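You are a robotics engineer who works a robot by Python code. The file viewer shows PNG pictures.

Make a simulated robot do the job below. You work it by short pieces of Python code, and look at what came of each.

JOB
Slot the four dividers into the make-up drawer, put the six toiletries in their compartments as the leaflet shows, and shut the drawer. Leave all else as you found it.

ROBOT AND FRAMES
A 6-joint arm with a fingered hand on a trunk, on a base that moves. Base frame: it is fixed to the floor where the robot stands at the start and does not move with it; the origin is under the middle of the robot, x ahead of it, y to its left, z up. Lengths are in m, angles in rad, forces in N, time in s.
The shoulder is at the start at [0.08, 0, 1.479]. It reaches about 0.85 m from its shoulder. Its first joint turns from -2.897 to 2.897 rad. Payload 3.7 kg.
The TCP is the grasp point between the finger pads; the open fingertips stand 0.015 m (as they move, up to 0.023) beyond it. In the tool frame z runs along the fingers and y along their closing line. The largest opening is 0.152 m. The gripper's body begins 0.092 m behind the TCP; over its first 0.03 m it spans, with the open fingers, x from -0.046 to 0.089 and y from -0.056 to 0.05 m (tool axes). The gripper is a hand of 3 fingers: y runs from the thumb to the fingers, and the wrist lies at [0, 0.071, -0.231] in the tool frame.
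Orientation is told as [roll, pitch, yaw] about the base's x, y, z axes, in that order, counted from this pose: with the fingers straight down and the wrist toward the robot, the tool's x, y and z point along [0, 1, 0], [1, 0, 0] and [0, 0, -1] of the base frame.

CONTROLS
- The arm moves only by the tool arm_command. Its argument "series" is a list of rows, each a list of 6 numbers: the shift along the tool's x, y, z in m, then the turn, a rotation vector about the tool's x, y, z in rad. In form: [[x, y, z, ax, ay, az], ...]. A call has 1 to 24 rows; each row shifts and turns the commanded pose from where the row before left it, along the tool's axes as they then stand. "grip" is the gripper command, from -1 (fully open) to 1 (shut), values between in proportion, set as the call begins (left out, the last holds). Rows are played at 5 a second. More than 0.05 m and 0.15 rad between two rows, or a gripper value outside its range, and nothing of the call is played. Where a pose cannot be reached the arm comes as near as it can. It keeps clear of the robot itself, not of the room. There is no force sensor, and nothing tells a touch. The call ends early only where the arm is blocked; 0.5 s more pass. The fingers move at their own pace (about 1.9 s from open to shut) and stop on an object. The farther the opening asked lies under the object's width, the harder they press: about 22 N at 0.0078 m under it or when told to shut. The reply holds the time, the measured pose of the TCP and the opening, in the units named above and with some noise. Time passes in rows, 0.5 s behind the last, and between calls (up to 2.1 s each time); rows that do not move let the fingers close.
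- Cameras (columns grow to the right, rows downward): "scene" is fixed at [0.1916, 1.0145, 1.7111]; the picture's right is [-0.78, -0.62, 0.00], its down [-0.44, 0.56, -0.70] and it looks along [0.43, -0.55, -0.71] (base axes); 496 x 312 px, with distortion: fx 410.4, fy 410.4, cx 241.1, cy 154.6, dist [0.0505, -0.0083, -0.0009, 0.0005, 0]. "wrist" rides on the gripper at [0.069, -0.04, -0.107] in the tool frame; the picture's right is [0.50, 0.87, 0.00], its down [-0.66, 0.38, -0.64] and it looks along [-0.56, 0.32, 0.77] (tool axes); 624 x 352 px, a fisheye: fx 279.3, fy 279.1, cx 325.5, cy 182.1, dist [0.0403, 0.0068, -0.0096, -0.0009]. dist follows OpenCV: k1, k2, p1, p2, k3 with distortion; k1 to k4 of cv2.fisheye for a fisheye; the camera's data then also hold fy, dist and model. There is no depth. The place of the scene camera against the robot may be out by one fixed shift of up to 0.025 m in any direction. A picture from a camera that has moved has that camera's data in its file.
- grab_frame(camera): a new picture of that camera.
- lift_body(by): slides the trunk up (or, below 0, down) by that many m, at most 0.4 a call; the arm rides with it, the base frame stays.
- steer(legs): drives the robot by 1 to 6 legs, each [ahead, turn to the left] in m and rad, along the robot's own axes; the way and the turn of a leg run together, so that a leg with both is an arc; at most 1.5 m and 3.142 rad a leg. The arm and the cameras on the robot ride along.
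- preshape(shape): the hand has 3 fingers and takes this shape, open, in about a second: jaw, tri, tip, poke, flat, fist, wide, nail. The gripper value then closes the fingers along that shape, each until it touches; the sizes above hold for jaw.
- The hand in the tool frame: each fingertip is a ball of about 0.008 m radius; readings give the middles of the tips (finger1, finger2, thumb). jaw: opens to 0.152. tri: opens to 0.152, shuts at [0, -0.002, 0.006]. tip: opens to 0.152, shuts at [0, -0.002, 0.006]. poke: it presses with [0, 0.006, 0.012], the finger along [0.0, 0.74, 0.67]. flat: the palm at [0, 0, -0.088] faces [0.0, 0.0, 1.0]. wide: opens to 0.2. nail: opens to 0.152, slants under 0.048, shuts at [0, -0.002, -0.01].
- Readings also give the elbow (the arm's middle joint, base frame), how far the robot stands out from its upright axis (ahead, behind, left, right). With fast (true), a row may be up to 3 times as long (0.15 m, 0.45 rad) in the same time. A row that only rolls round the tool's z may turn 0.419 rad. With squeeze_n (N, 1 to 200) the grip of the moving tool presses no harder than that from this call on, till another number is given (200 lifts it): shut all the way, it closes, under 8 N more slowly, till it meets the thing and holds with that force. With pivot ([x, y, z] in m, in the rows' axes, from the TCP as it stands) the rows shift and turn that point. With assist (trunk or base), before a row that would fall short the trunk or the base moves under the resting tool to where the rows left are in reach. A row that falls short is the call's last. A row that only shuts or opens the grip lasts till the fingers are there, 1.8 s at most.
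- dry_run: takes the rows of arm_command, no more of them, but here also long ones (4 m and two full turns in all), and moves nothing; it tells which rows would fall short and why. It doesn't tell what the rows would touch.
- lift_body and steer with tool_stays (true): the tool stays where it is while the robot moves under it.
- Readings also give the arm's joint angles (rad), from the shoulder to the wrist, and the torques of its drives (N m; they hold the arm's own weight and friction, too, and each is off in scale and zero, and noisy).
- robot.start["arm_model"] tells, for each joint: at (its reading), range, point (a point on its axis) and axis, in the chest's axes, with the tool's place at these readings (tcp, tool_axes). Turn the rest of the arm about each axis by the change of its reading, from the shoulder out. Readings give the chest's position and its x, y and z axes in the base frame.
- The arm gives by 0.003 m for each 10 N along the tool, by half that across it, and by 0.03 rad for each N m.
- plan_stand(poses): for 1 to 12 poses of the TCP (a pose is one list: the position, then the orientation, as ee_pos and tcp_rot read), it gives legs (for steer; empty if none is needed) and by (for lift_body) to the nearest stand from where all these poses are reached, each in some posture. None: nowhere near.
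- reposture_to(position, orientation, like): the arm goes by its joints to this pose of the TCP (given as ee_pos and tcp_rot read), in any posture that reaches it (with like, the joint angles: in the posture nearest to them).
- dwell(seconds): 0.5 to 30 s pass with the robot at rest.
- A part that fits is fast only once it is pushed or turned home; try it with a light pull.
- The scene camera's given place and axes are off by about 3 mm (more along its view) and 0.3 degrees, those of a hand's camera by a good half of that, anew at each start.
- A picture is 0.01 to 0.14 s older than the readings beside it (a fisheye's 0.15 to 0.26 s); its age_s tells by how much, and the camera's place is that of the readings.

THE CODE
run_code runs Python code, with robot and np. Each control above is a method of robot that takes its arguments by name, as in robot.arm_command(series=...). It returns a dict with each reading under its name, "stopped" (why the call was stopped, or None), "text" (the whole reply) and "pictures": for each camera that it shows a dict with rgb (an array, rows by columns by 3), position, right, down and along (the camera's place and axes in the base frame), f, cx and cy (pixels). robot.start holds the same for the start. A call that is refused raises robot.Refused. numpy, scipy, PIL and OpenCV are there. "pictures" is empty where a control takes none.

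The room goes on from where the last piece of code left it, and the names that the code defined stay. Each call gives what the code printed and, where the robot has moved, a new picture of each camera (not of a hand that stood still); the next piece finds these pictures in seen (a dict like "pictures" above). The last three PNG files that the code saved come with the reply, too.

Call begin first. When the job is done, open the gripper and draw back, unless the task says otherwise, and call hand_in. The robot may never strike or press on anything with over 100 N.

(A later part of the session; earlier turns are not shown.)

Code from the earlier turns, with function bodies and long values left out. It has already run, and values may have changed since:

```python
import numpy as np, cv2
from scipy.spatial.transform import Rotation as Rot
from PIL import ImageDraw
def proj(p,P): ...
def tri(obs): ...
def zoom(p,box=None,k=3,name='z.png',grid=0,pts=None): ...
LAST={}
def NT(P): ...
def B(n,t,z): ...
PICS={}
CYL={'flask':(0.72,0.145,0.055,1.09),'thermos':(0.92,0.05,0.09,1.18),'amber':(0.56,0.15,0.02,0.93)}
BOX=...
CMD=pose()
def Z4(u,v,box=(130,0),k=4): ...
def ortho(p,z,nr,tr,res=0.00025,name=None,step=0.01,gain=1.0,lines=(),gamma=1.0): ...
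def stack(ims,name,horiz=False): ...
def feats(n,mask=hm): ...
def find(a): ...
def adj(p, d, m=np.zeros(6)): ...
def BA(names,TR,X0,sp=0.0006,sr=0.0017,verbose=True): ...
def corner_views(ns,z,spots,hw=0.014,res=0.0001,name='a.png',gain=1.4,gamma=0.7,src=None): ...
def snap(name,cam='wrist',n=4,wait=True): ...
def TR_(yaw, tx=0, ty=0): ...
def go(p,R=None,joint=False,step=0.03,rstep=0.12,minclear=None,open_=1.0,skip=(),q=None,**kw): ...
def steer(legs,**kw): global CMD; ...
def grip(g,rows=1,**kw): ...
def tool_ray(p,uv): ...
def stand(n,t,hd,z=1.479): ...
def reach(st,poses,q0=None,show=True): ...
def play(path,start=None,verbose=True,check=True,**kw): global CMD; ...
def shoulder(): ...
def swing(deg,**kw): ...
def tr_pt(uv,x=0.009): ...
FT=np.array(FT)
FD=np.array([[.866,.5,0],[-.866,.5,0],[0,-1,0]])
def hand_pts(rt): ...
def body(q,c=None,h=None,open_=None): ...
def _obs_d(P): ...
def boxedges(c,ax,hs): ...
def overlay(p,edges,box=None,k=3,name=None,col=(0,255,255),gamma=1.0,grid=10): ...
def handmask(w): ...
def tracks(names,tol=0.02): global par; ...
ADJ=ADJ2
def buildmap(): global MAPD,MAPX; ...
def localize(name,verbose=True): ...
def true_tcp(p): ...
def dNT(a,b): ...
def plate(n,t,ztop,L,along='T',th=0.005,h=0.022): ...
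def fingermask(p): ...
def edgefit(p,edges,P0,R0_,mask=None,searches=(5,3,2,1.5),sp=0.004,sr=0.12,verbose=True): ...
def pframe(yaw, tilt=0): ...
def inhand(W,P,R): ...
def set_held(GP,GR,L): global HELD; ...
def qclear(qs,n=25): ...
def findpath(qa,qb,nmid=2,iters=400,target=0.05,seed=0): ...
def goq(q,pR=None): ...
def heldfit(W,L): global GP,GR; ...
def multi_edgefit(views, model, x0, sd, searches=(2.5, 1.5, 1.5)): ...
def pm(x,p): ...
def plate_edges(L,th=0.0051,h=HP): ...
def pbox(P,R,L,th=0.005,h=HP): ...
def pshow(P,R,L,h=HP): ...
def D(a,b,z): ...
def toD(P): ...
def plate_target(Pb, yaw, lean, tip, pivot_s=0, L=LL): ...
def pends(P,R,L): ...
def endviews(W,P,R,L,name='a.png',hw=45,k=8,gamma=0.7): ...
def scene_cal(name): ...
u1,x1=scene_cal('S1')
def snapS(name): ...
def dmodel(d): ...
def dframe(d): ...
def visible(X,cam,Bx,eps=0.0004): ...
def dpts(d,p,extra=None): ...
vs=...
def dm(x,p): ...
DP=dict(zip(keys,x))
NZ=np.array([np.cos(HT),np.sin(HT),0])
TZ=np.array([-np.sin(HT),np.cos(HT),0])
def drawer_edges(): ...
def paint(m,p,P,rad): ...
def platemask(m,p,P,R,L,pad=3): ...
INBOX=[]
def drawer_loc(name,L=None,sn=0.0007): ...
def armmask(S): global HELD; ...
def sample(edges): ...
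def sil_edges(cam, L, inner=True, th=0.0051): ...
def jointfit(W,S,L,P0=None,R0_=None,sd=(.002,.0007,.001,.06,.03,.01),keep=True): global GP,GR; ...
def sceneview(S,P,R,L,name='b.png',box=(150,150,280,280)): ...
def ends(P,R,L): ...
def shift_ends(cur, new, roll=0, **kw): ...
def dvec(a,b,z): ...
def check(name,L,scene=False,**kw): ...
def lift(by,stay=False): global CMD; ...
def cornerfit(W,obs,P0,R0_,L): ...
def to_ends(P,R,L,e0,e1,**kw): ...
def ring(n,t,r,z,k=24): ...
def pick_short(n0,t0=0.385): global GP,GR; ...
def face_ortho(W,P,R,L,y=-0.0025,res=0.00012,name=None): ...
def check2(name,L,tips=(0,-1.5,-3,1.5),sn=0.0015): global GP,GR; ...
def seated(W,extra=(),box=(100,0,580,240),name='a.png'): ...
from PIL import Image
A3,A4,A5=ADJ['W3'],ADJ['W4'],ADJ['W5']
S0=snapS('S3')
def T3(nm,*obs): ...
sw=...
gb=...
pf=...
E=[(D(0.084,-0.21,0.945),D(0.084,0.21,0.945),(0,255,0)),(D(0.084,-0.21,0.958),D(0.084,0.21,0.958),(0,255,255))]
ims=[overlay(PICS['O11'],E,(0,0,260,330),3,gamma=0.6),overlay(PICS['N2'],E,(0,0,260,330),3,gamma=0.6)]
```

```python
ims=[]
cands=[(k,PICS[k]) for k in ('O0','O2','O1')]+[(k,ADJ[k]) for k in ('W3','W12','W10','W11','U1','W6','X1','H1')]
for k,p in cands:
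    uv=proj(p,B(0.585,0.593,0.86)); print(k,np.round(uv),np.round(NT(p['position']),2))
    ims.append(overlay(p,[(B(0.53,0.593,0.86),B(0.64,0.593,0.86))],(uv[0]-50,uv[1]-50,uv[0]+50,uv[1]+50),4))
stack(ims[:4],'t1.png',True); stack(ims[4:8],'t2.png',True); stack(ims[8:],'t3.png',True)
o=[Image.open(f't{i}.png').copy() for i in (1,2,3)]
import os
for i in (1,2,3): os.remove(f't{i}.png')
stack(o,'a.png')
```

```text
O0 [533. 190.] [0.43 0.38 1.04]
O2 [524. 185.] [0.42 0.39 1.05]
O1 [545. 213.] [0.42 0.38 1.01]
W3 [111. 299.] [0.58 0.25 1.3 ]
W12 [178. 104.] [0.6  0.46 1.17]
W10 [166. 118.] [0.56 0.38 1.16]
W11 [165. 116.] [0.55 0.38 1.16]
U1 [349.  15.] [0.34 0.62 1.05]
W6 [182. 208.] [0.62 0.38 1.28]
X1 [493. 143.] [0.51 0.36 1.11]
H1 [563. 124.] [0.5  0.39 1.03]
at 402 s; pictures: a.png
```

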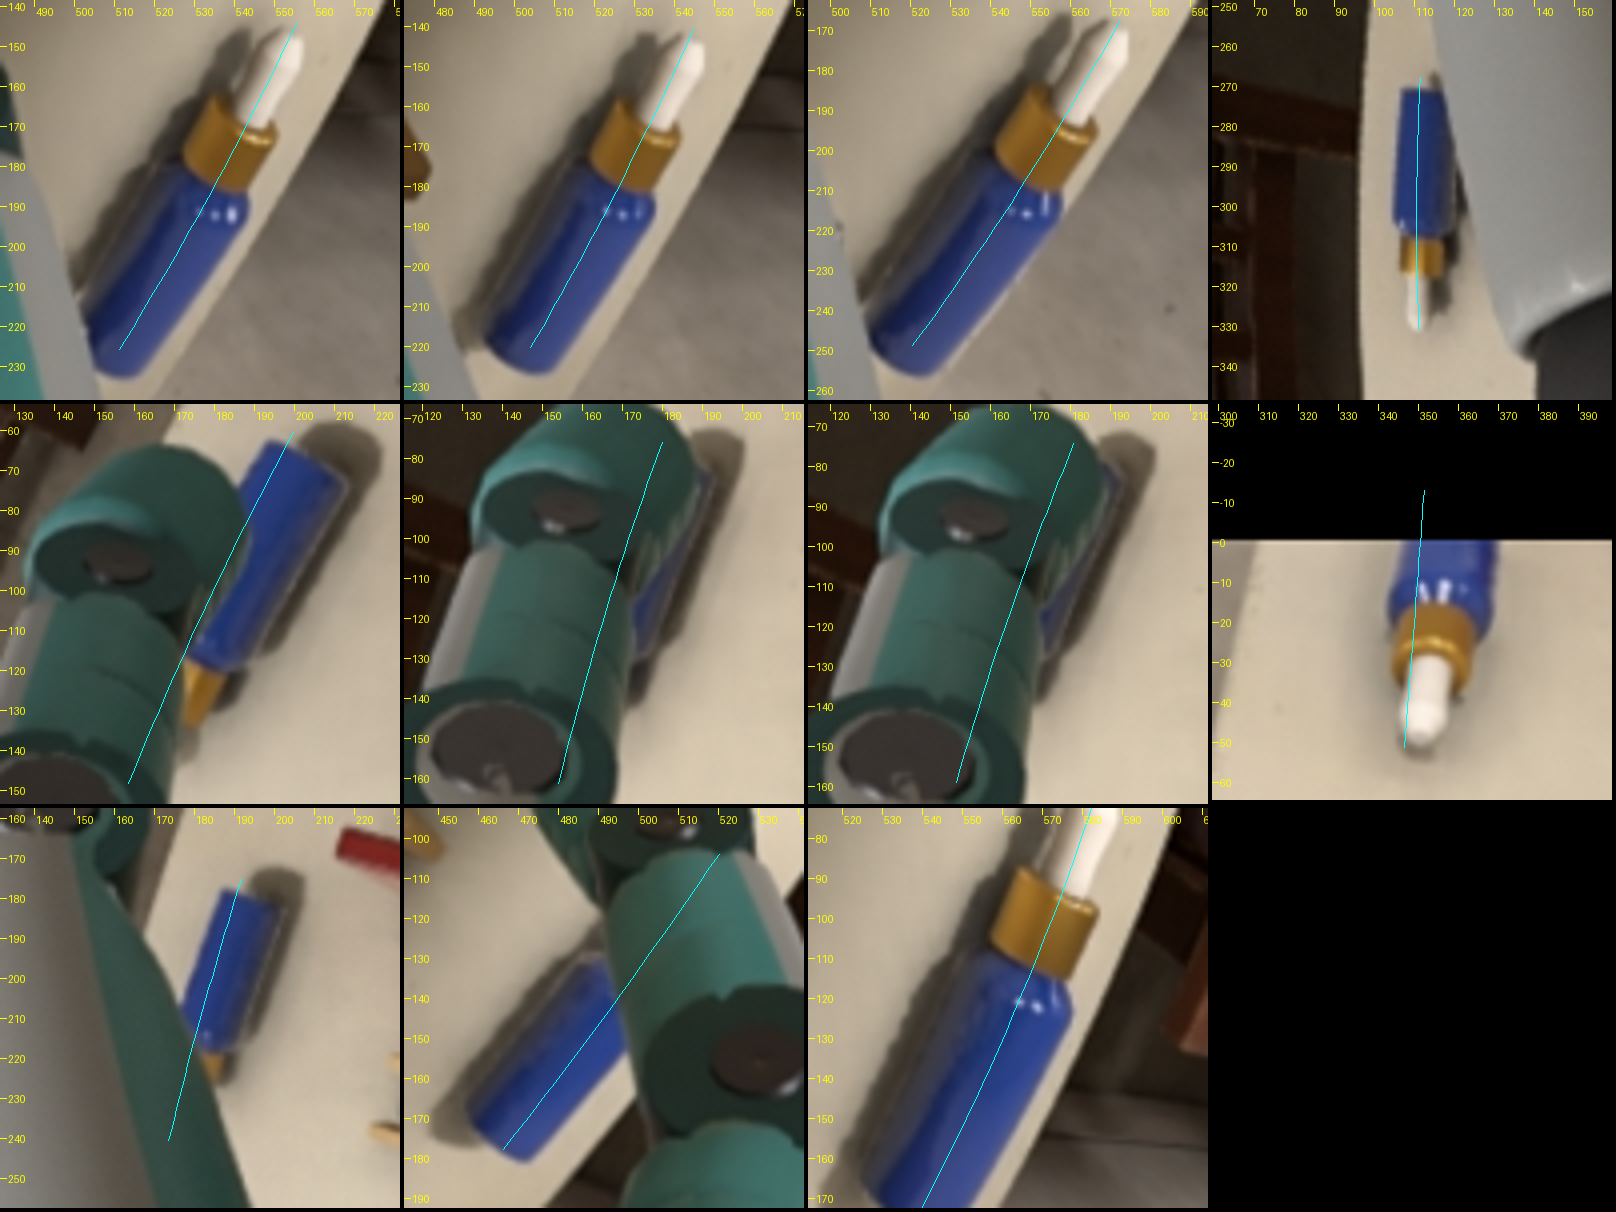

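```python
def cyl_sil(c,A,u,secs,k=8,caps=True):
    # silhouette sample points of coaxial cylinders; A origin, u axis, secs [(s0,s1,r,cap0,cap1)]
    X=[];Dv=[]; d=c-A; dp=d-(d@u)*u; L=np.linalg.norm(dp); e1=dp/L; e2=np.cross(u,e1)
    for s0,s1,r,c0,c1 in secs:
        ca=r/L; sa=np.sqrt(1-ca**2)
        for sg in(-1,1):
            for s in np.linspace(0.15,0.85,k): X.append(A+u*(s0+(s1-s0)*s)+r*(ca*e1+sg*sa*e2)); Dv.append(u)
        for s,cc in((s0,c0),(s1,c1)):
            if cc:
                for a in (np.linspace(-1.0,1.0,7) if cc==1 else np.linspace(0,2*np.pi,17)[:-1] if cc==2 else np.pi+np.linspace(-1.0,1.0,7)):
                    X.append(A+u*s+r*(np.cos(a)*e1+np.sin(a)*e2)); Dv.append(-np.sin(a)*e1+np.cos(a)*e2)
    return np.array(X),np.array(Dv)
def dirv(deg): a=np.radians(deg); return np.cos(a)*NZ+np.sin(a)*TZ
def drop_secs(x): return [(0,x[0]-0.006,x[1],1,0),(x[0],x[2],x[3],1,1),(x[2],x[4]-0.005,x[5],0,0)]
def drop_model(x,p):
    return cyl_sil(p['position'],B(x[0],x[1],x[2]),dirv(x[3]),drop_secs(x[4:]))
def ptsview(p,X,hw=50,k=4,gamma=0.8):
    uv=proj(p,X); c=(uv.min(0)+uv.max(0))/2; box=[int(v) for v in (c[0]-hw,c[1]-hw,c[0]+hw,c[1]+hw)]
    im=overlay(p,[],box,k,gamma=gamma); d=ImageDraw.Draw(im)
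    for u in uv:
        x,y=(u+.5-np.array(box[:2]))*k; d.ellipse([x-1.2,y-1.2,x+1.2,y+1.2],fill=(255,0,0))
    return im
def grid(ims,nc,name):
    w=max(i.width for i in ims);h=max(i.height for i in ims); nr=-(-len(ims)//nc); o=Image.new('RGB',(nc*(w+3),nr*(h+3)))
    for i,im in enumerate(ims): o.paste(im,((i%nc)*(w+3),(i//nc)*(h+3)))
    o.save(name)
vs=[(p,fingermask(p)) for k,p in cands if k not in('W10','W11')]
x0=np.array([0.638,0.590,0.8595,180,0.067,0.0125,0.082,0.0095,0.107,0.005])
xd=multi_edgefit(vs,drop_model,x0,[.003,.003,.002,3,.003,.002,.003,.002,.003,.001],searches=(3,2,1.5,1.5)); print(np.round(xd,4))
grid([ptsview(p,drop_model(xd,p)[0]) for p,_ in vs],4,'a.png')
```

```text
Traceback (most recent call last):
  File "code122", line 27, in <module>
    vs=[(p,fingermask(p)) for k,p in cands if k not in('W10','W11')]
           ~~~~~~~~~~^^^
  File "code49", line 9, in fingermask
    for f,tp in zip(FD,p['read']['fingertips']):
                       ~^^^^^^^^
KeyError: 'read'
at 402 s; pictures: none, as the robot has not moved
```

```python
def anymask(p):
    if 'read' in p and p.get('read') and 'fingertips' in p['read'] and p['rgb'].shape[1]==624: return fingermask(p)
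    if p['rgb'].shape[1]==624: return handmask(0.152)
    return np.full((352,624),255,np.uint8)
vs=[(p,anymask(p)) for k,p in cands if k not in('W10','W11')]
x0=np.array([0.638,0.590,0.8595,180,0.067,0.0125,0.082,0.0095,0.107,0.005])
xd=multi_edgefit(vs,drop_model,x0,[.003,.003,.002,3,.003,.002,.003,.002,.003,.001],searches=(3,2,1.5,1.5)); print(np.round(xd,4))
grid([ptsview(p,drop_model(xd,p)[0]) for p,_ in vs],4,'a.png')
```

```text
[  0.6336   0.5849   0.8627 177.6896   0.0633   0.0126   0.0816   0.0096   0.107    0.0054]
at 402 s; pictures: a.png
```

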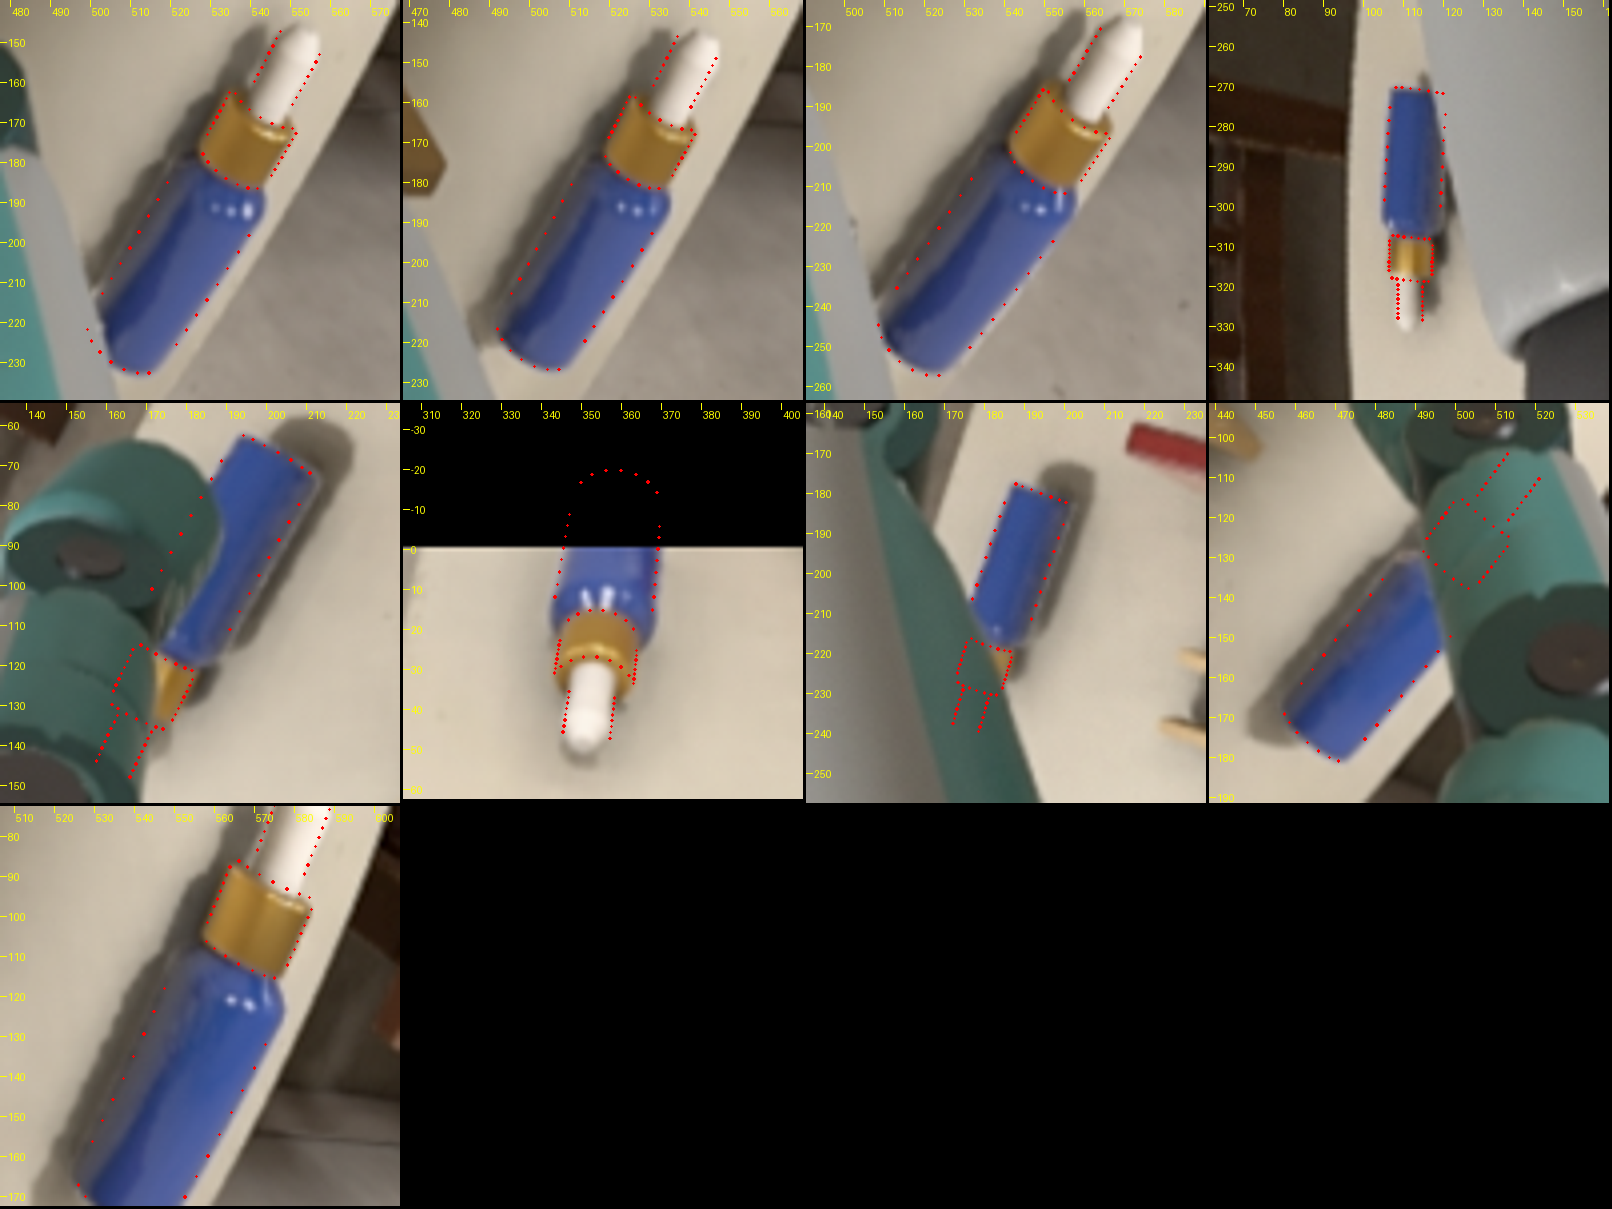

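```python
def hand_sph(rts):
    P=[];r=[];lab=[]
    if np.isscalar(rts): rts=[rts]*3
    for j,(f,rt) in enumerate(zip(FD,rts)):
        v=[np.interp(rt,FT[:,0],FT[:,k]) for k in range(1,5)]
        if rt<FT[0,0]: v[0]-=FT[0,0]-rt; v[2]-=FT[0,0]-rt
        ch=np.array([(rt+0.002,0.0055),(v[2],v[3]),(v[0],v[1]),(0.04,-0.095)])
        for i in range(3):
            for s in np.linspace(0,1,7)[:-1]:
                a=ch[i]*(1-s)+ch[i+1]*s; P.append(f*a[0]+[0,0,a[1]]); r.append([0.0105+0.001*s,0.0115+0.0015*s,0.013][i]); lab.append('f%d.%d.%.1f'%(j,i,s))
    for l,rr,nm in (([0,0.04,-0.19],0.045,'wrist'),([0,0,-0.125],0.052,'palm'),([0.073,-0.042,-0.11],0.02,'cam'),([0,0.071,-0.231],0.06,'wrist2')): P.append(np.array(l)); r.append(rr); lab.append(nm)
    return np.array(P),np.array(r),lab
ITEMS={}  # name: box in drawer frame
def dboxes():
    Bx=dmodel(DP)[2].copy(); Bx[np.isclose(Bx[:,5],DP['zl']),5]=0.894
    d={'drawer%d'%i:b for i,b in enumerate(Bx)}; d['panel']=d.pop('drawer%d'%(len(Bx)-1))
    for k,b in zip(('L1','L2','S1','S2'),INBOX): d[k]=np.array(b)
    d['cab']=np.array([0.084,0.3,-0.21,0.21,0.944,0.956]); d.update(ITEMS); return d
def dclear(p,R,rts,top=4):
    P,r,lab=hand_sph(rts); X=toD(P@R.T+p); out=[]
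    for k,b in dboxes().items():
        d=np.stack([np.maximum(b[2*i]-X[:,i],X[:,i]-b[2*i+1]) for i in range(3)],1)
        v=np.where((d>0).any(1),np.linalg.norm(np.maximum(d,0),axis=1),d.max(1))-r; out.append((round(v.min()*1000,1),k,lab[v.argmin()]))
    Xn=NT(P@R.T+p); v=(0.8922+0.578*(Xn[:,2]-1)-Xn[:,0])*0.866-r; v[Xn[:,2]<0.94]=1; out.append((round(v.min()*1000,1),'leaflet',lab[v.argmin()]))
    v=np.maximum(np.hypot(Xn[:,0]-0.718,Xn[:,1]-0.149)-0.046,Xn[:,2]-1.076)-r; out.append((round(v.min()*1000,1),'flask',lab[v.argmin()]))
    return [(float(a),b,c) for a,b,c in sorted(out)[:top]]
def tiltR(th,axis=None): return Rot.from_rotvec((TZ if axis is None else axis)*np.radians(th)).as_matrix()
rr=0.028
for th in (15,20,25,30,35):
    for yaw in (180,):
        R=tiltR(th)@TR_(yaw); sd=tiltR(th)@NZ
        # bottle axis lies r/4 from the TCP toward the single finger, and 7 mm beyond the TCP
        for c,z in ((-0.068,0.905),(-0.070,0.906),(-0.072,0.908)):
            C=D(c,0.0674+0.0535-0.030,z); p=C-sd*rr/4-R[:,2]*0.007
            print(th,yaw,c,z,dclear(p,R,rr,3))
R=tiltR(25)@TR_(180); pl=D(-0.07,0.09,0.915)
for st in (0.25,0.35,0.45,0.56,0.66):
    print('shoulder t',st); 
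    reach(stand(0.318,st+0.08,-88.8),[('pick88',B(0.60,0.59,0.867),TR_(88)),('pick208',B(0.60,0.59,0.867),TR_(208)),('pl180',pl,R),('pl60',pl,tiltR(25)@TR_(60)),('pl180h',pl+[0,0,0.06],R)])
```

```text
15 180 -0.068 0.905 [(2.6, 'panel', 'f1.0.0.0'), (6.0, 'L2', 'f2.0.0.0'), (7.9, 'drawer4', 'f1.0.0.0')]
15 180 -0.07 0.906 [(0.6, 'panel', 'f1.0.0.0'), (5.4, 'L2', 'f2.0.0.0'), (8.6, 'drawer4', 'f1.0.0.0')]
15 180 -0.072 0.908 [(-1.4, 'panel', 'f1.0.0.0'), (6.0, 'L2', 'f2.0.0.0'), (10.2, 'drawer4', 'f1.0.0.0')]
20 180 -0.068 0.905 [(3.3, 'panel', 'f1.0.0.0'), (4.4, 'L2', 'f2.0.0.0'), (9.3, 'drawer4', 'f1.0.0.0')]
20 180 -0.07 0.906 [(1.3, 'panel', 'f1.0.0.0'), (3.6, 'L2', 'f2.0.0.0'), (10.0, 'drawer4', 'f1.0.0.0')]
20 180 -0.072 0.908 [(-0.7, 'panel', 'f1.0.0.0'), (4.1, 'L2', 'f2.0.0.0'), (11.7, 'drawer4', 'f1.0.0.0')]
25 180 -0.068 0.905 [(2.7, 'L2', 'f2.0.0.0'), (4.2, 'panel', 'f1.0.0.0'), (10.6, 'drawer4', 'f1.0.0.0')]
25 180 -0.07 0.906 [(1.8, 'L2', 'f2.0.0.0'), (2.2, 'panel', 'f0.0.0.0'), (11.4, 'drawer4', 'f1.0.0.0')]
25 180 -0.072 0.908 [(0.2, 'panel', 'f1.0.0.0'), (2.1, 'L2', 'f2.0.0.0'), (13.1, 'drawer4', 'f1.0.0.0')]
30 180 -0.068 0.905 [(1.0, 'L2', 'f2.0.0.0'), (5.2, 'panel', 'f0.0.0.0'), (12.0, 'drawer4', 'f1.0.0.0')]
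30 180 -0.07 0.906 [(-0.0, 'L2', 'f2.0.0.0'), (3.2, 'panel', 'f0.0.0.0'), (12.8, 'drawer4', 'f1.0.0.0')]
30 180 -0.072 0.908 [(0.1, 'L2', 'f2.0.0.0'), (1.2, 'panel', 'f0.0.0.0'), (14.5, 'drawer4', 'f1.0.0.0')]
35 180 -0.068 0.905 [(-0.7, 'L2', 'f2.0.0.0'), (6.3, 'panel', 'f0.0.0.0'), (13.3, 'drawer4', 'f1.0.0.0')]
35 180 -0.07 0.906 [(-1.9, 'L2', 'f2.0.0.0'), (4.3, 'panel', 'f0.0.0.0'), (14.1, 'drawer4', 'f1.0.0.0')]
35 180 -0.072 0.908 [(-1.9, 'L2', 'f2.0.0.0'), (2.3, 'panel', 'f0.0.0.0'), (15.9, 'drawer4', 'f1.0.0.0')]
shoulder t 0.25
   pick88 None
   pick208 (array([-2.5 ,  0.25,  0.  ,  1.22, -0.39, -0.87, -2.51]), np.float64(0.36))
   pl180 (array([-2.03,  0.54,  0.  ,  0.96, -0.13, -1.28, -2.63]), np.float64(0.37))
   pl60 None
   pl180h (array([-2.03,  0.53,  0.  ,  1.22, -0.12, -1.52, -2.66]), np.float64(0.34))
shoulder t 0.35
   pick88 (array([-2.38,  0.42,  0.  ,  0.97, -0.46, -1.92, -0.74]), np.float64(0.09))
   pick208 (array([-2.31,  0.01,  0.  ,  1.54, -0.23, -0.88, -2.78]), np.float64(0.22))
   pl180 (array([-1.83,  0.4 ,  0.  ,  1.21, -0.07, -1.36, -2.85]), np.float64(0.15))
   pl60 None
   pl180h (array([-1.83,  0.4 ,  0.  ,  1.43, -0.07, -1.58, -2.87]), np.float64(0.13))
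shoulder t 0.45
   pick88 (array([-2.19,  0.18,  0.  ,  1.33, -0.56, -1.93, -0.98]), np.float64(0.07))
   pick208 None
   pl180 None
   pl60 None
   pl180h None
shoulder t 0.56
   pick88 (array([-1.89,  0.01,  0.  ,  1.54, -0.66, -1.8 , -1.26]), np.float64(0.21))
   pick208 (array([-1.54, -0.23,  0.  ,  1.78,  0.39, -0.95,  2.52]), np.float64(0.15))
   pl180 (array([-1.33,  0.38,  0.  ,  1.24,  0.06, -1.37,  2.92]), np.float64(0.08))
   pl60 None
   pl180h (array([-1.33,  0.39,  0.  ,  1.46,  0.06, -1.59,  2.93]), np.float64(0.07))
shoulder t 0.66
   pick88 (array([-1.55, -0.04,  0.  ,  1.59, -0.7 , -1.59, -1.53]), np.float64(0.34))
   pick208 (array([-1.11, -0.16,  0.  ,  1.72,  0.59, -1.16,  2.09]), np.float64(0.22))
   pl180 (array([-1.11,  0.5 ,  0.  ,  1.04,  0.11, -1.3 ,  2.69]), np.float64(0.31))
   pl60 None
   pl180h (array([-1.11,  0.49,  0.  ,  1.28,  0.11, -1.54,  2.72]), np.float64(0.28))
at 402 s; pictures: none, as the robot has not moved
```

```python
CYL.update({'amber':(0.546,0.169,0.02,0.95),'gdrop':(0.717,-0.1086,0.019,0.975),'pipette':(0.715,-0.0025,0.012,0.95),'bulb':(0.715,-0.046,0.009,0.902),'ringp':(0.7156,0.040,0.009,0.887),'brass':(0.665,-0.305,0.011,0.872),
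 'perf':(0.642,0.030,0.032,0.906),'grey':(0.8035,-0.059,0.026,0.89),'pink':(0.5676,-0.253,0.03,0.907),'swab':(0.597,-0.116,0.06,0.88),'green':(0.756,-0.212,0.056,0.876)})
BOX['stand']=(0.695,0.737,-0.066,0.06,0.857); BOX['rack']=(0.495,0.60,0.29,0.465,0.865); BOX.pop('blue')
go(B(0.68,0.43,1.0),TR_(130),minclear=0.01)
steer([[-0.11,0]],tool_stays=True)
grip(0.2)
go(B(0.604,0.57,1.0),TR_(100),minclear=0.01)
Wa=snap('P0')
go(B(0.604,0.593,0.94),TR_(88),minclear=0.01)
Wb=snap('P1')
vs=[(p,fingermask(p)) for p in (Wa,Wb)]
x1=multi_edgefit(vs,drop_model,xd,[.003,.003,.001,3,.001,.001,.001,.001,.001,.001],searches=(4,3,2,1.5)); print(np.round(x1,4))
grid([ptsview(p,drop_model(x1,p)[0],hw=90,k=4.4) for p,_ in vs],2,'a.png')
```

```text
t 403.1 NT [678.9 429.4 999.3] w 0.0758 q [-1.66  0.09  0.    1.96 -0.57 -1.61 -2.3 ] errNT [-1.1 -0.6 -0.7] [-0.06 -0.12 -0.03]
base NT [0.318 0.639] head(table) deg -89.4 chest [0.3144 0.6398 1.4775] tcp [0.6777 0.4297 1.0005]
[-1.32  0.12  0.    1.92 -0.4  -1.46 -2.57]
grip 0.2 w 0.0622 [[0.0335, 0.0189, 0.0065], [-0.0342, 0.019, 0.0061], [-0.0005, -0.0389, 0.0061]] None
Traceback (most recent call last):
  File "code125", line 7, in <module>
    go(B(0.604,0.57,1.0),TR_(100),minclear=0.01)
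    ~~^^^^^^^^^^^^^^^^^^^^^^^^^^^^^^^^^^^^^^^^^^
  File "code30", line 21, in go
    if isinstance(pc[0],str) or pc[0][1]<minclear: raise Halt(str(pc))
                                                   ^^^^^^^^^^^^^^^^^^^
Halt: ('unreachable at', array([0.604, 0.57 , 1.   ]))
at 407 s; pictures: scene, wrist
```

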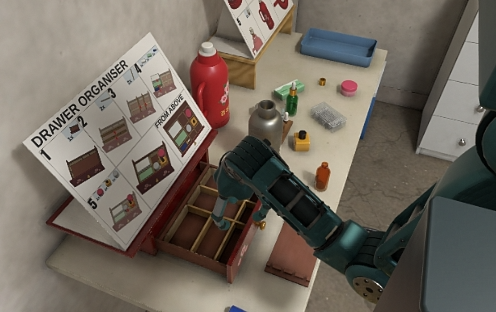

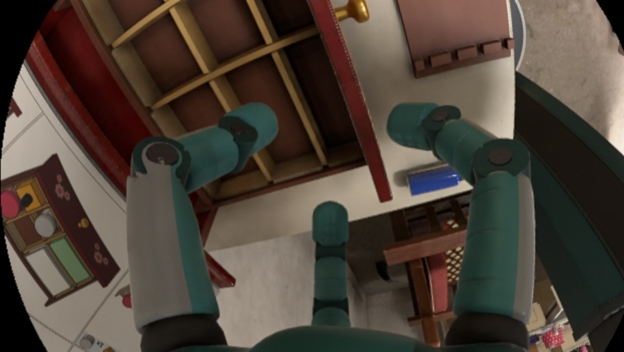

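```python
for st in (0.56,0.62,0.68):
    print(st); reach(stand(0.318,st+0.08,-89.4),[('now',B(0.68,0.43,1.0),TR_(120)),('a',B(0.62,0.56,0.98),TR_(105)),('b',B(0.604,0.593,0.94),TR_(88)),('c',B(0.604,0.593,0.87),TR_(88))])
go(B(0.66,0.50,0.99),TR_(120),minclear=0.01)
steer([[-0.08,0]],tool_stays=True)
go(B(0.62,0.56,0.98),TR_(105),minclear=0.01)
Wa=snap('P0')
go(B(0.604,0.593,0.93),TR_(88),minclear=0.01)
Wb=snap('P1')
vs=[(p,fingermask(p)) for p in (Wa,Wb)]
x1=multi_edgefit(vs,drop_model,xd,[.003,.003,.001,3,.001,.001,.001,.001,.001,.001],searches=(4,3,2,1.5)); print(np.round(x1,4))
grid([ptsview(p,drop_model(x1,p)[0],hw=90,k=4.4) for p,_ in vs],2,'a.png')
```

```text
0.56
   now (array([-1.35,  0.14,  0.  ,  1.89, -0.5 , -1.53, -2.41]), np.float64(0.48))
   a (array([-1.8 ,  0.01,  0.  ,  1.97, -0.74, -1.87, -1.86]), np.float64(0.14))
   b None
   c (array([-1.91,  0.03,  0.  ,  1.53, -0.66, -1.81, -1.26]), np.float64(0.2))
0.62
   now (array([-1.18,  0.19,  0.  ,  1.82, -0.42, -1.44, -2.53]), np.float64(0.47))
   a (array([-1.59, -0.02,  0.  ,  2.  , -0.69, -1.75, -2.01]), np.float64(0.26))
   b (array([-1.71, -0.02,  0.  ,  1.85, -0.73, -1.89, -1.6 ]), np.float64(0.12))
   c (array([-1.71, -0.01,  0.  ,  1.58, -0.69, -1.69, -1.42]), np.float64(0.32))
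0.68
   now (array([-1.04,  0.26,  0.  ,  1.72, -0.34, -1.36, -2.65]), np.float64(0.35))
   a (array([-1.38, -0.  ,  0.  ,  1.99, -0.62, -1.63, -2.16]), np.float64(0.38))
   b (array([-1.5 , -0.02,  0.  ,  1.86, -0.71, -1.76, -1.75]), np.float64(0.25))
   c (array([-1.5 , -0.02,  0.  ,  1.59, -0.7 , -1.56, -1.58]), np.float64(0.36))
t 408.6 NT [660.5 499.2 989.5] w 0.061 q [-1.56  0.06  0.    1.95 -0.6  -1.61 -2.24] errNT [ 0.5 -0.9 -0.5] [-0.22 -0.2   0.11]
base NT [0.312 0.724] head(table) deg -88.9 chest [0.3136 0.7202 1.4782] tcp [0.6602 0.4997 0.9893]
[-1.3   0.1   0.    1.91 -0.48 -1.49 -2.43]
t 412.5 NT [620.1 560.8 979.7] w 0.061 q [-1.51 -0.    0.    2.   -0.67 -1.71 -2.06] errNT [ 0.1  0.8 -0.3] [ 0.09 -0.34 -0.13]
t 413.9 NT [603.4 591.9 931.1] w 0.061 q [-1.63 -0.02  0.    1.82 -0.72 -1.82 -1.62] errNT [-0.5 -1.1  1.1] [-0.3  -0.33 -0.32]
[  0.6347   0.584    0.862  176.5051   0.0632   0.0129   0.0799   0.0098   0.107    0.0052]
at 414 s; pictures: scene, wrist, a.png
```

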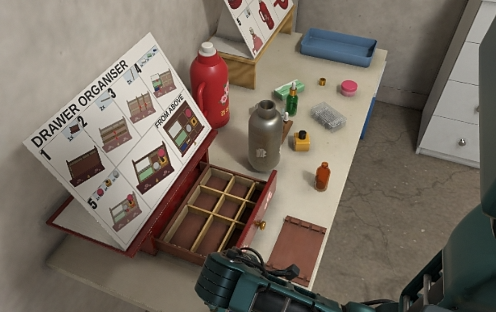

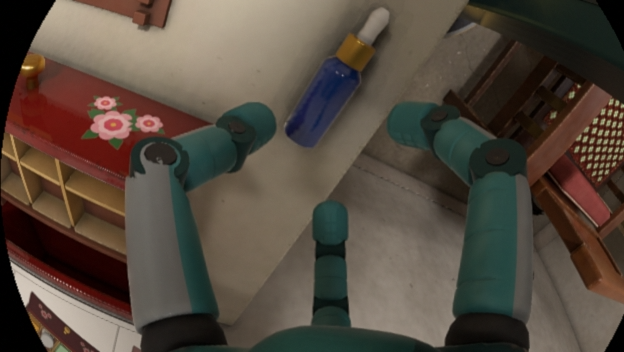

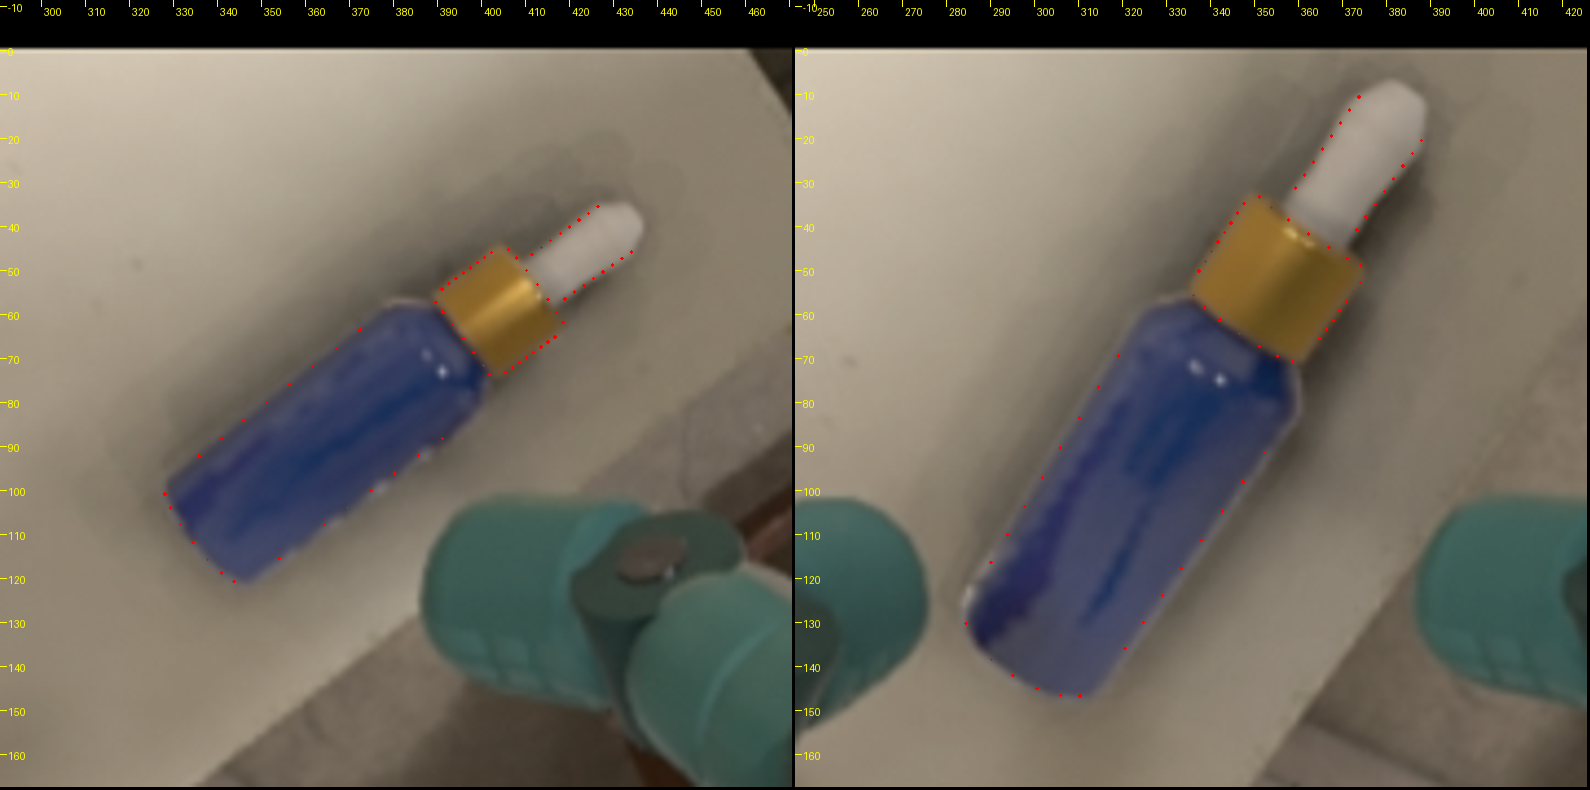

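```python
xd=x1
def gw(w): return 1-w/0.076
Cg=B(xd[0],xd[1],xd[2])+dirv(xd[3])*0.030; yw=xd[3]-90
p=Cg+dirv(yw)*0.0072+[0,0,0.007]
go(p+[0,0,0.03],TR_(yw),step=0.015)
W=snap('P2'); 
def dfit(W,x,sd=(.003,.003,.0006,2)):
    m=lambda y,p: drop_model(np.r_[y,x[4:]],p)
    y=multi_edgefit([(W,fingermask(W))],m,x[:4],sd,searches=(4,3,2,1.5)); return np.r_[y,x[4:]]
x2=dfit(W,xd); print(np.round(x2[:4],4),dNT(true_tcp(W),CMD))
Cg=B(x2[0],x2[1],x2[2])+dirv(x2[3])*0.030; yw=x2[3]-90; off=true_tcp(W)[0]-CMD[0]
p=Cg+dirv(yw)*0.0072+[0,0,0.007]-off*[1,1,0.5]
go(p,TR_(yw),step=0.008)
W=snap('P3'); x3=dfit(W,x2); print(np.round(x3[:4],4),dNT(true_tcp(W),CMD))
tp,tR=true_tcp(W); print('grip centre in tool',tR.T@(B(*x3[:3])+dirv(x3[3])*0.03-tp)*1000, tR.T@dirv(x3[3]))
ptsview(W,drop_model(x3,W)[0],hw=130,k=4).save('a.png')
```

```text
t 415.5 NT [605.  593.6 900.4] w 0.061 q [-1.63 -0.01  0.    1.7  -0.7  -1.75 -1.53] errNT [-0.3  0.4  1.4] [ 0.11 -0.18 -0.03]
[  0.634    0.5841   0.8627 176.5556] (array([1.09, 1.27, 0.43]), array([ 0.01, -0.18,  0.2 ]))
t 417.2 NT [602.7 592.9 869.6] w 0.061 q [-1.63 -0.01  0.    1.58 -0.69 -1.66 -1.46] errNT [-0.8  0.9  0.1] [ 0.11 -0.06 -0.08]
[  0.635    0.5835   0.8631 176.566 ] (array([2.2 , 0.88, 0.3 ]), array([ 0.09, -0.19,  0.08]))
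grip centre in tool [ 0.1194 -7.4189  6.6087] [ 1.      0.0012 -0.0033]
at 418 s; pictures: scene, wrist, a.png
```

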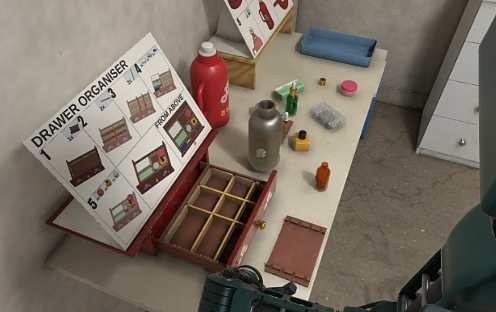

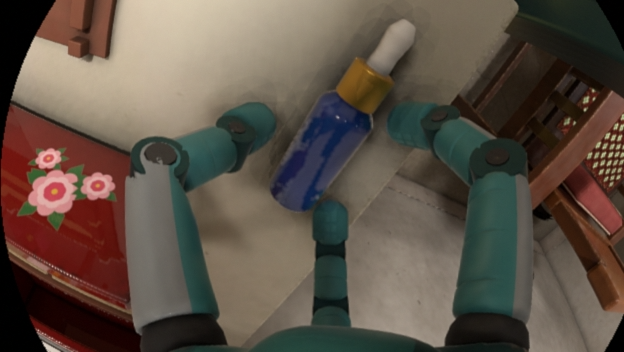

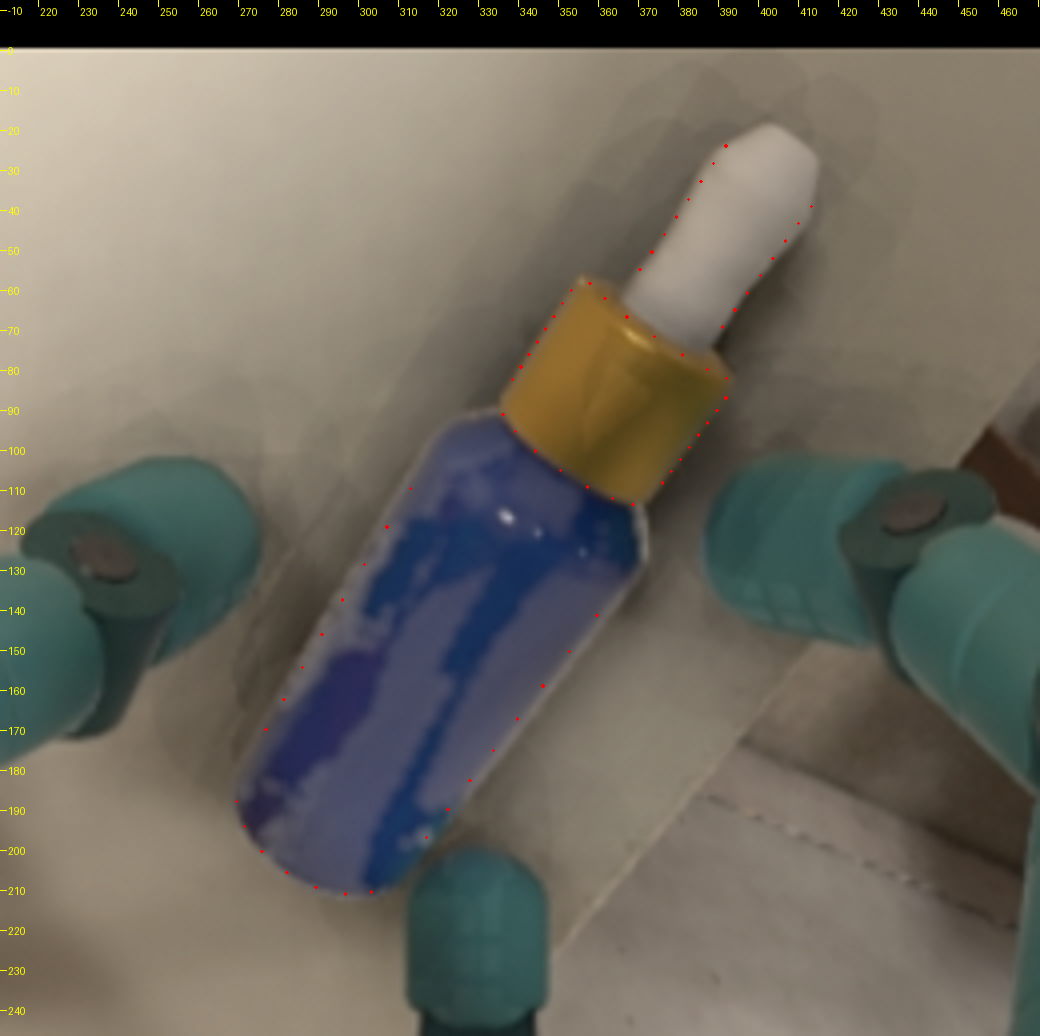

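```python
grip(gw(0.045),rows=3,squeeze_n=14)
grip(gw(0.033),rows=5)
W=snap('P4'); x4=dfit(W,x3); print(np.round(x4[:4],4),dNT(true_tcp(W),CMD))
tp,tR=true_tcp(W); print('grip centre in tool',tR.T@(B(*x4[:3])+dirv(x4[3])*0.03-tp)*1000, tR.T@dirv(x4[3]))
ptsview(W,drop_model(x4,W)[0],hw=130,k=4).save('a.png')
```

```text
grip 0.4078947368421053 w 0.0432 [[0.026, 0.0149, 0.0059], [-0.0259, 0.0141, 0.0061], [0.0002, -0.031, 0.0073]] None
grip 0.5657894736842105 w 0.0377 [[0.0203, 0.011, 0.0037], [-0.0193, 0.0108, 0.0043], [-0.0008, -0.0272, 0.0057]] None
[  0.6349   0.5825   0.8638 176.1368] (array([2.17, 0.79, 0.1 ]), array([ 0.1 , -0.2 ,  0.07]))
grip centre in tool [ 0.1368 -8.1593  5.7878] [ 1.      0.0086 -0.0032]
at 422 s; pictures: scene, wrist, a.png
```

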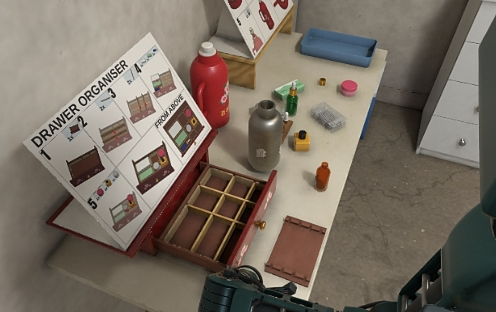

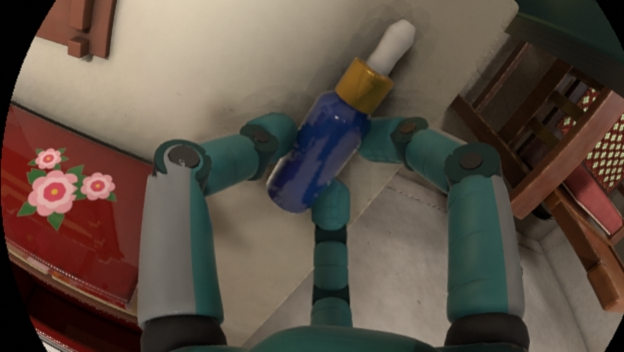

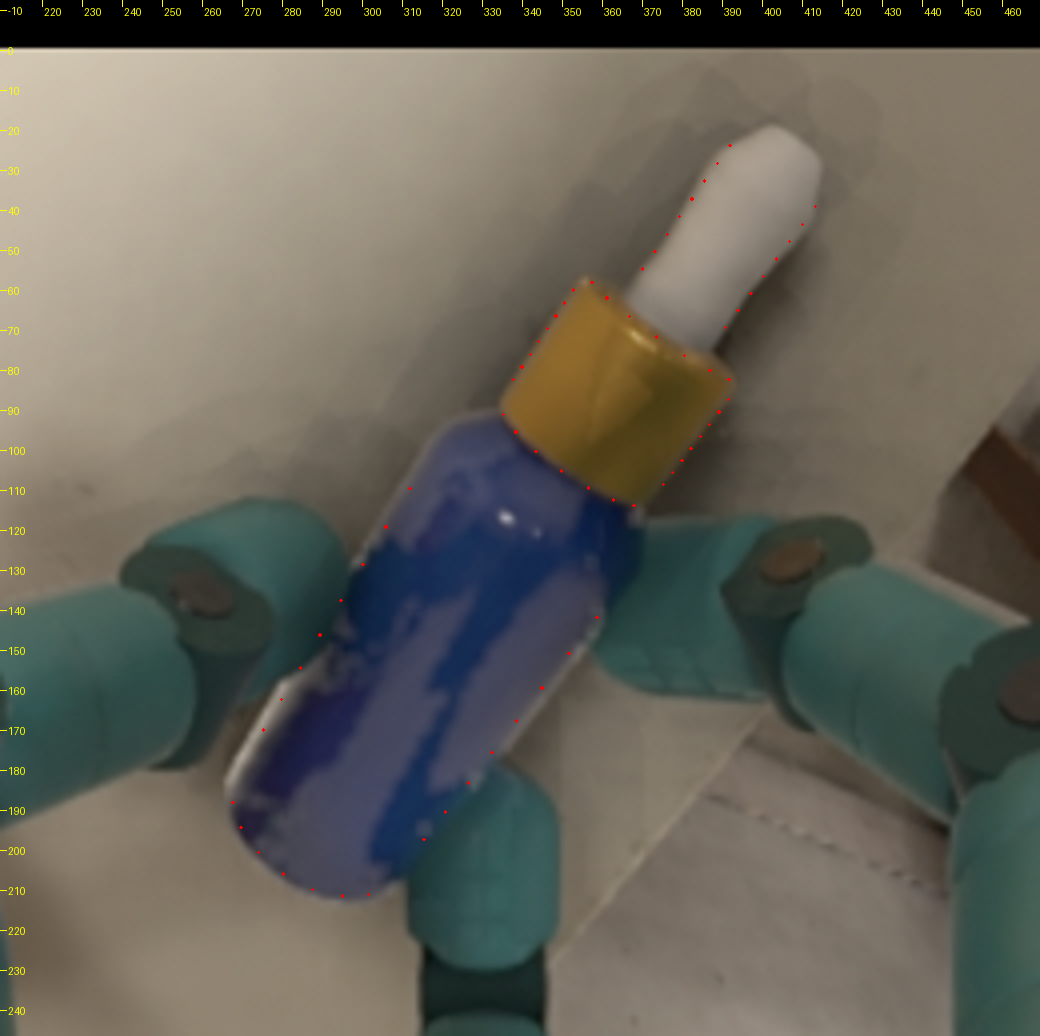

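```python
def inhand_cyl(W,A,u,secs,sd=(.002,.002,.002,.04,.04)):
    # A,u in tool frame; refit in the picture W
    tp,tR=true_tcp(W); e1=np.cross(u,[0,0,1.]); e1/=np.linalg.norm(e1); e2=np.cross(u,e1)
    def tf(y):
        v=u+y[3]*e1+y[4]*e2; v/=np.linalg.norm(v); return A+y[:3]+0.03*(u-v),v
    def m(y,p):
        a,v=tf(y); return cyl_sil(p['position'],tp+tR@a,tR@v,secs)
    y=multi_edgefit([(W,fingermask(W))],m,np.zeros(5),sd,searches=(4,3,2,1.5)); print('  in-hand change',np.round(y[:3]*1000,2),np.round(np.degrees(y[3:]),2))
    return tf(y),m(y,W)[0]
HA,HU=tR.T@(B(*x4[:3])-tp),tR.T@dirv(x4[3]); SECS=drop_secs(x4[4:])
go(CMD[0]+[0,0,0.012],step=0.003)
W=snap('P5'); (HA,HU),X=inhand_cyl(W,HA,HU,SECS); print(HA,HU,LAST['fingertips'],LAST['gripper_width'])
ptsview(W,X,hw=130,k=4).save('a.png')
```

```text
t 422.9 NT [604.3 593.3 882.2] w 0.0374 q [-1.63 -0.01  0.    1.63 -0.7  -1.7  -1.49] errNT [0.9 1.3 0.7] [ 0.11 -0.06 -0.08]
  in-hand change [-0.88  0.21  0.64] [-0.37 -1.43]
[-0.0307 -0.0084  0.0058] [0.9997 0.015  0.0218] [[0.0205, 0.0106, 0.0048], [-0.0191, 0.0113, 0.005], [-0.0008, -0.0272, 0.0057]] 0.0375
at 423 s; pictures: scene, wrist, a.png
```

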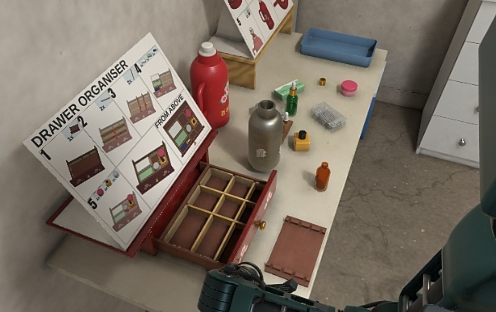

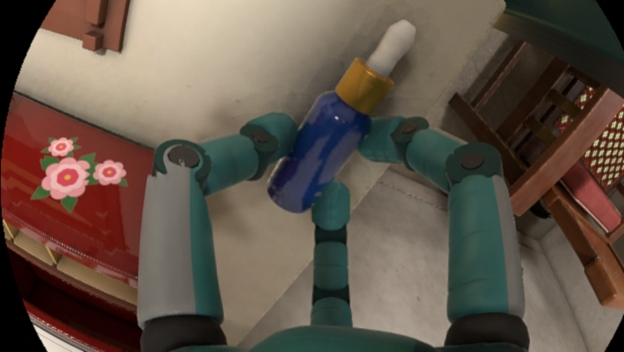

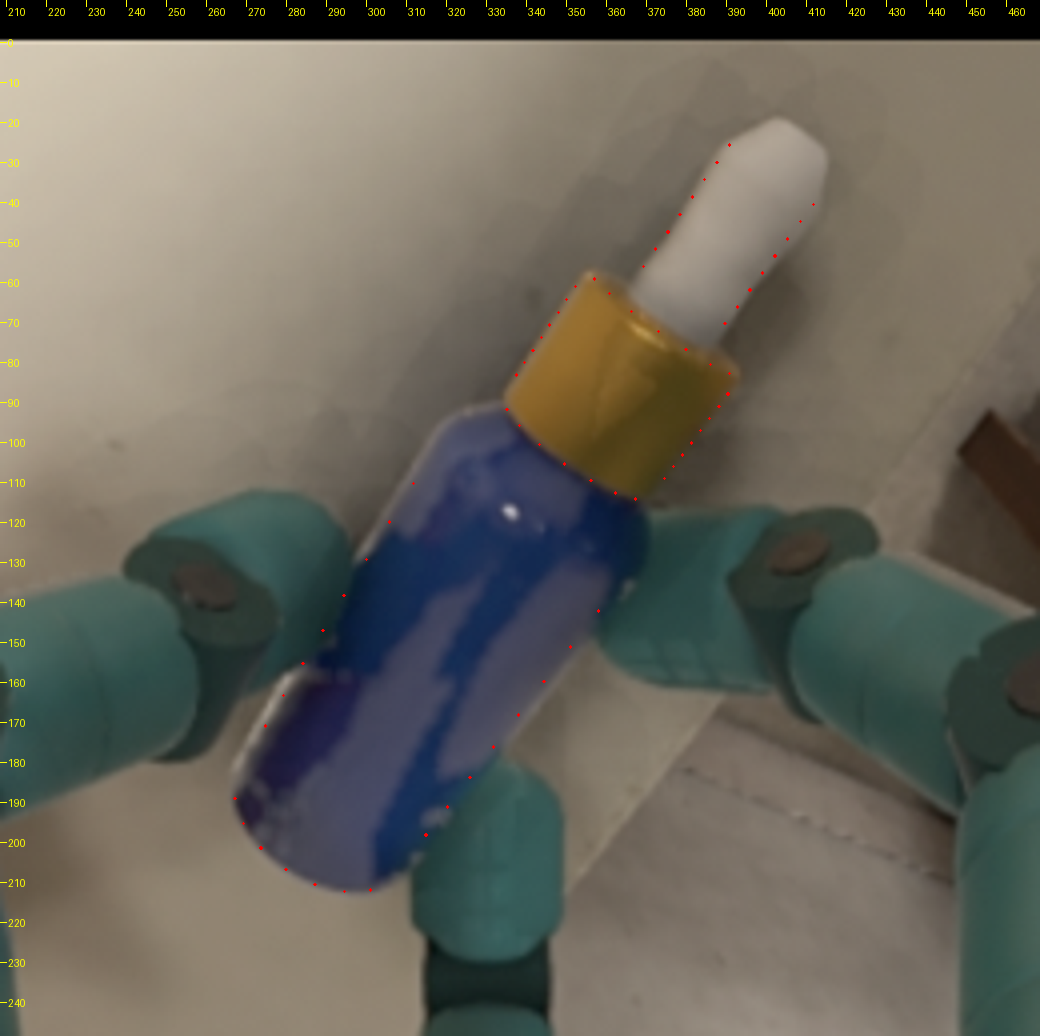

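```python
HA=np.array([-0.0303,-0.0084,0.006]); HU=np.array([1,0.01,0.004]); HU/=np.linalg.norm(HU)
HELD=(np.array([HA+HU*s for s in np.linspace(0.012,0.1,8)]),np.full(8,0.014))
go(B(0.604,0.593,0.93),step=0.02)
go(B(0.62,0.56,0.985),TR_(105),minclear=0.01)
go(B(0.71,0.47,0.99),TR_(135),minclear=0.01)
for st in (0.64,0.5,0.4,0.3): reach(stand(0.318,st+0.08,-89),[('now',*CMD)])
steer([[0.34,0]],tool_stays=True)
Rp=tiltR(20)@TR_(180); Cp=D(-0.069,0.0674+0.0535,0.903)   # bottle's bottom centre
pp=Cp-Rp@HA
go(pp+[0,0,0.075]+NZ*0.01,TR_(170),minclear=0.01)
go(pp+[0,0,0.06]+NZ*0.008,Rp,minclear=0.005)
W=snap('P6'); W=drawer_loc('P6'); (a_,u_),X=inhand_cyl(W,HA,HU,SECS); tp,tR=true_tcp(W); print(toD(tp+tR@a_),toD(tp+tR@(a_+0.107*u_)),LAST['fingertips'])
overlay(W,drawer_edges(),None,2.5,'a.png',gamma=0.7,grid=20)
```

```text
t 424.5 NT [604.1 591.7 930.3] w 0.0384 q [-1.63 -0.02  0.    1.82 -0.72 -1.83 -1.61] errNT [ 0.1 -1.3  0.3] [ 0.11 -0.18 -0.08]
t 425.6 NT [620.8 559.  986.2] w 0.0384 q [-1.51 -0.    0.    2.01 -0.67 -1.72 -2.08] errNT [ 0.9 -1.   1.2] [-0.16 -0.28  0.04]
t 427.3 NT [709.4 469.9 990.1] w 0.0387 q [-1.22  0.22  0.    1.74 -0.29 -1.33 -2.71] errNT [-0.6 -0.2  0.1] [-0.04 -0.04 -0.05]
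   now (array([-1.22,  0.21,  0.  ,  1.75, -0.29, -1.33, -2.71]), np.float64(0.29))
   now (array([-1.61,  0.16,  0.  ,  1.83, -0.51, -1.49, -2.38]), np.float64(0.52))
   now (array([-1.89,  0.21,  0.  ,  1.75, -0.62, -1.61, -2.15]), np.float64(0.4))
   now (array([-2.13,  0.34,  0.  ,  1.56, -0.69, -1.69, -1.94]), np.float64(0.31))
base NT [0.322 0.378] head(table) deg -88.8 chest [0.3207 0.3814 1.4768] tcp [0.7106 0.4705 0.9901]
[-2.13  0.33  0.    1.58 -0.69 -1.7  -1.94]
t 437.5 NT [703.3 466.1 986.9] w 0.0388 q [-2.07  0.2   0.    1.75 -0.44 -1.4  -2.49] errNT [-0.2 -1.1  0.4] [-0.04 -0.23  0.08]
t 438.8 NT [702.1 465.9 971.2] w 0.0387 q [-1.95  0.4   0.    1.44 -0.14 -1.52 -2.75] errNT [ 0.7 -1.3 -0.3] [-0.06  0.06 -0.16]
drawer_loc shift [-0.52 -0.41 -0.46] [-0.04 -0.02  0.01]  tcp-cmd [ 0.01 -0.13 -0.38] [-0.14  0.02 -0.26]
  in-hand change [ 0.19  0.23 -1.77] [ 0.47 -0.32]
[-0.0606  0.1205  0.9645] [-0.0617  0.0135  0.9639] [[0.0187, 0.0118, 0.0043], [-0.0181, 0.0113, 0.0039], [-0.0003, -0.0272, 0.0043]]
at 439 s; pictures: scene, wrist, a.png
```

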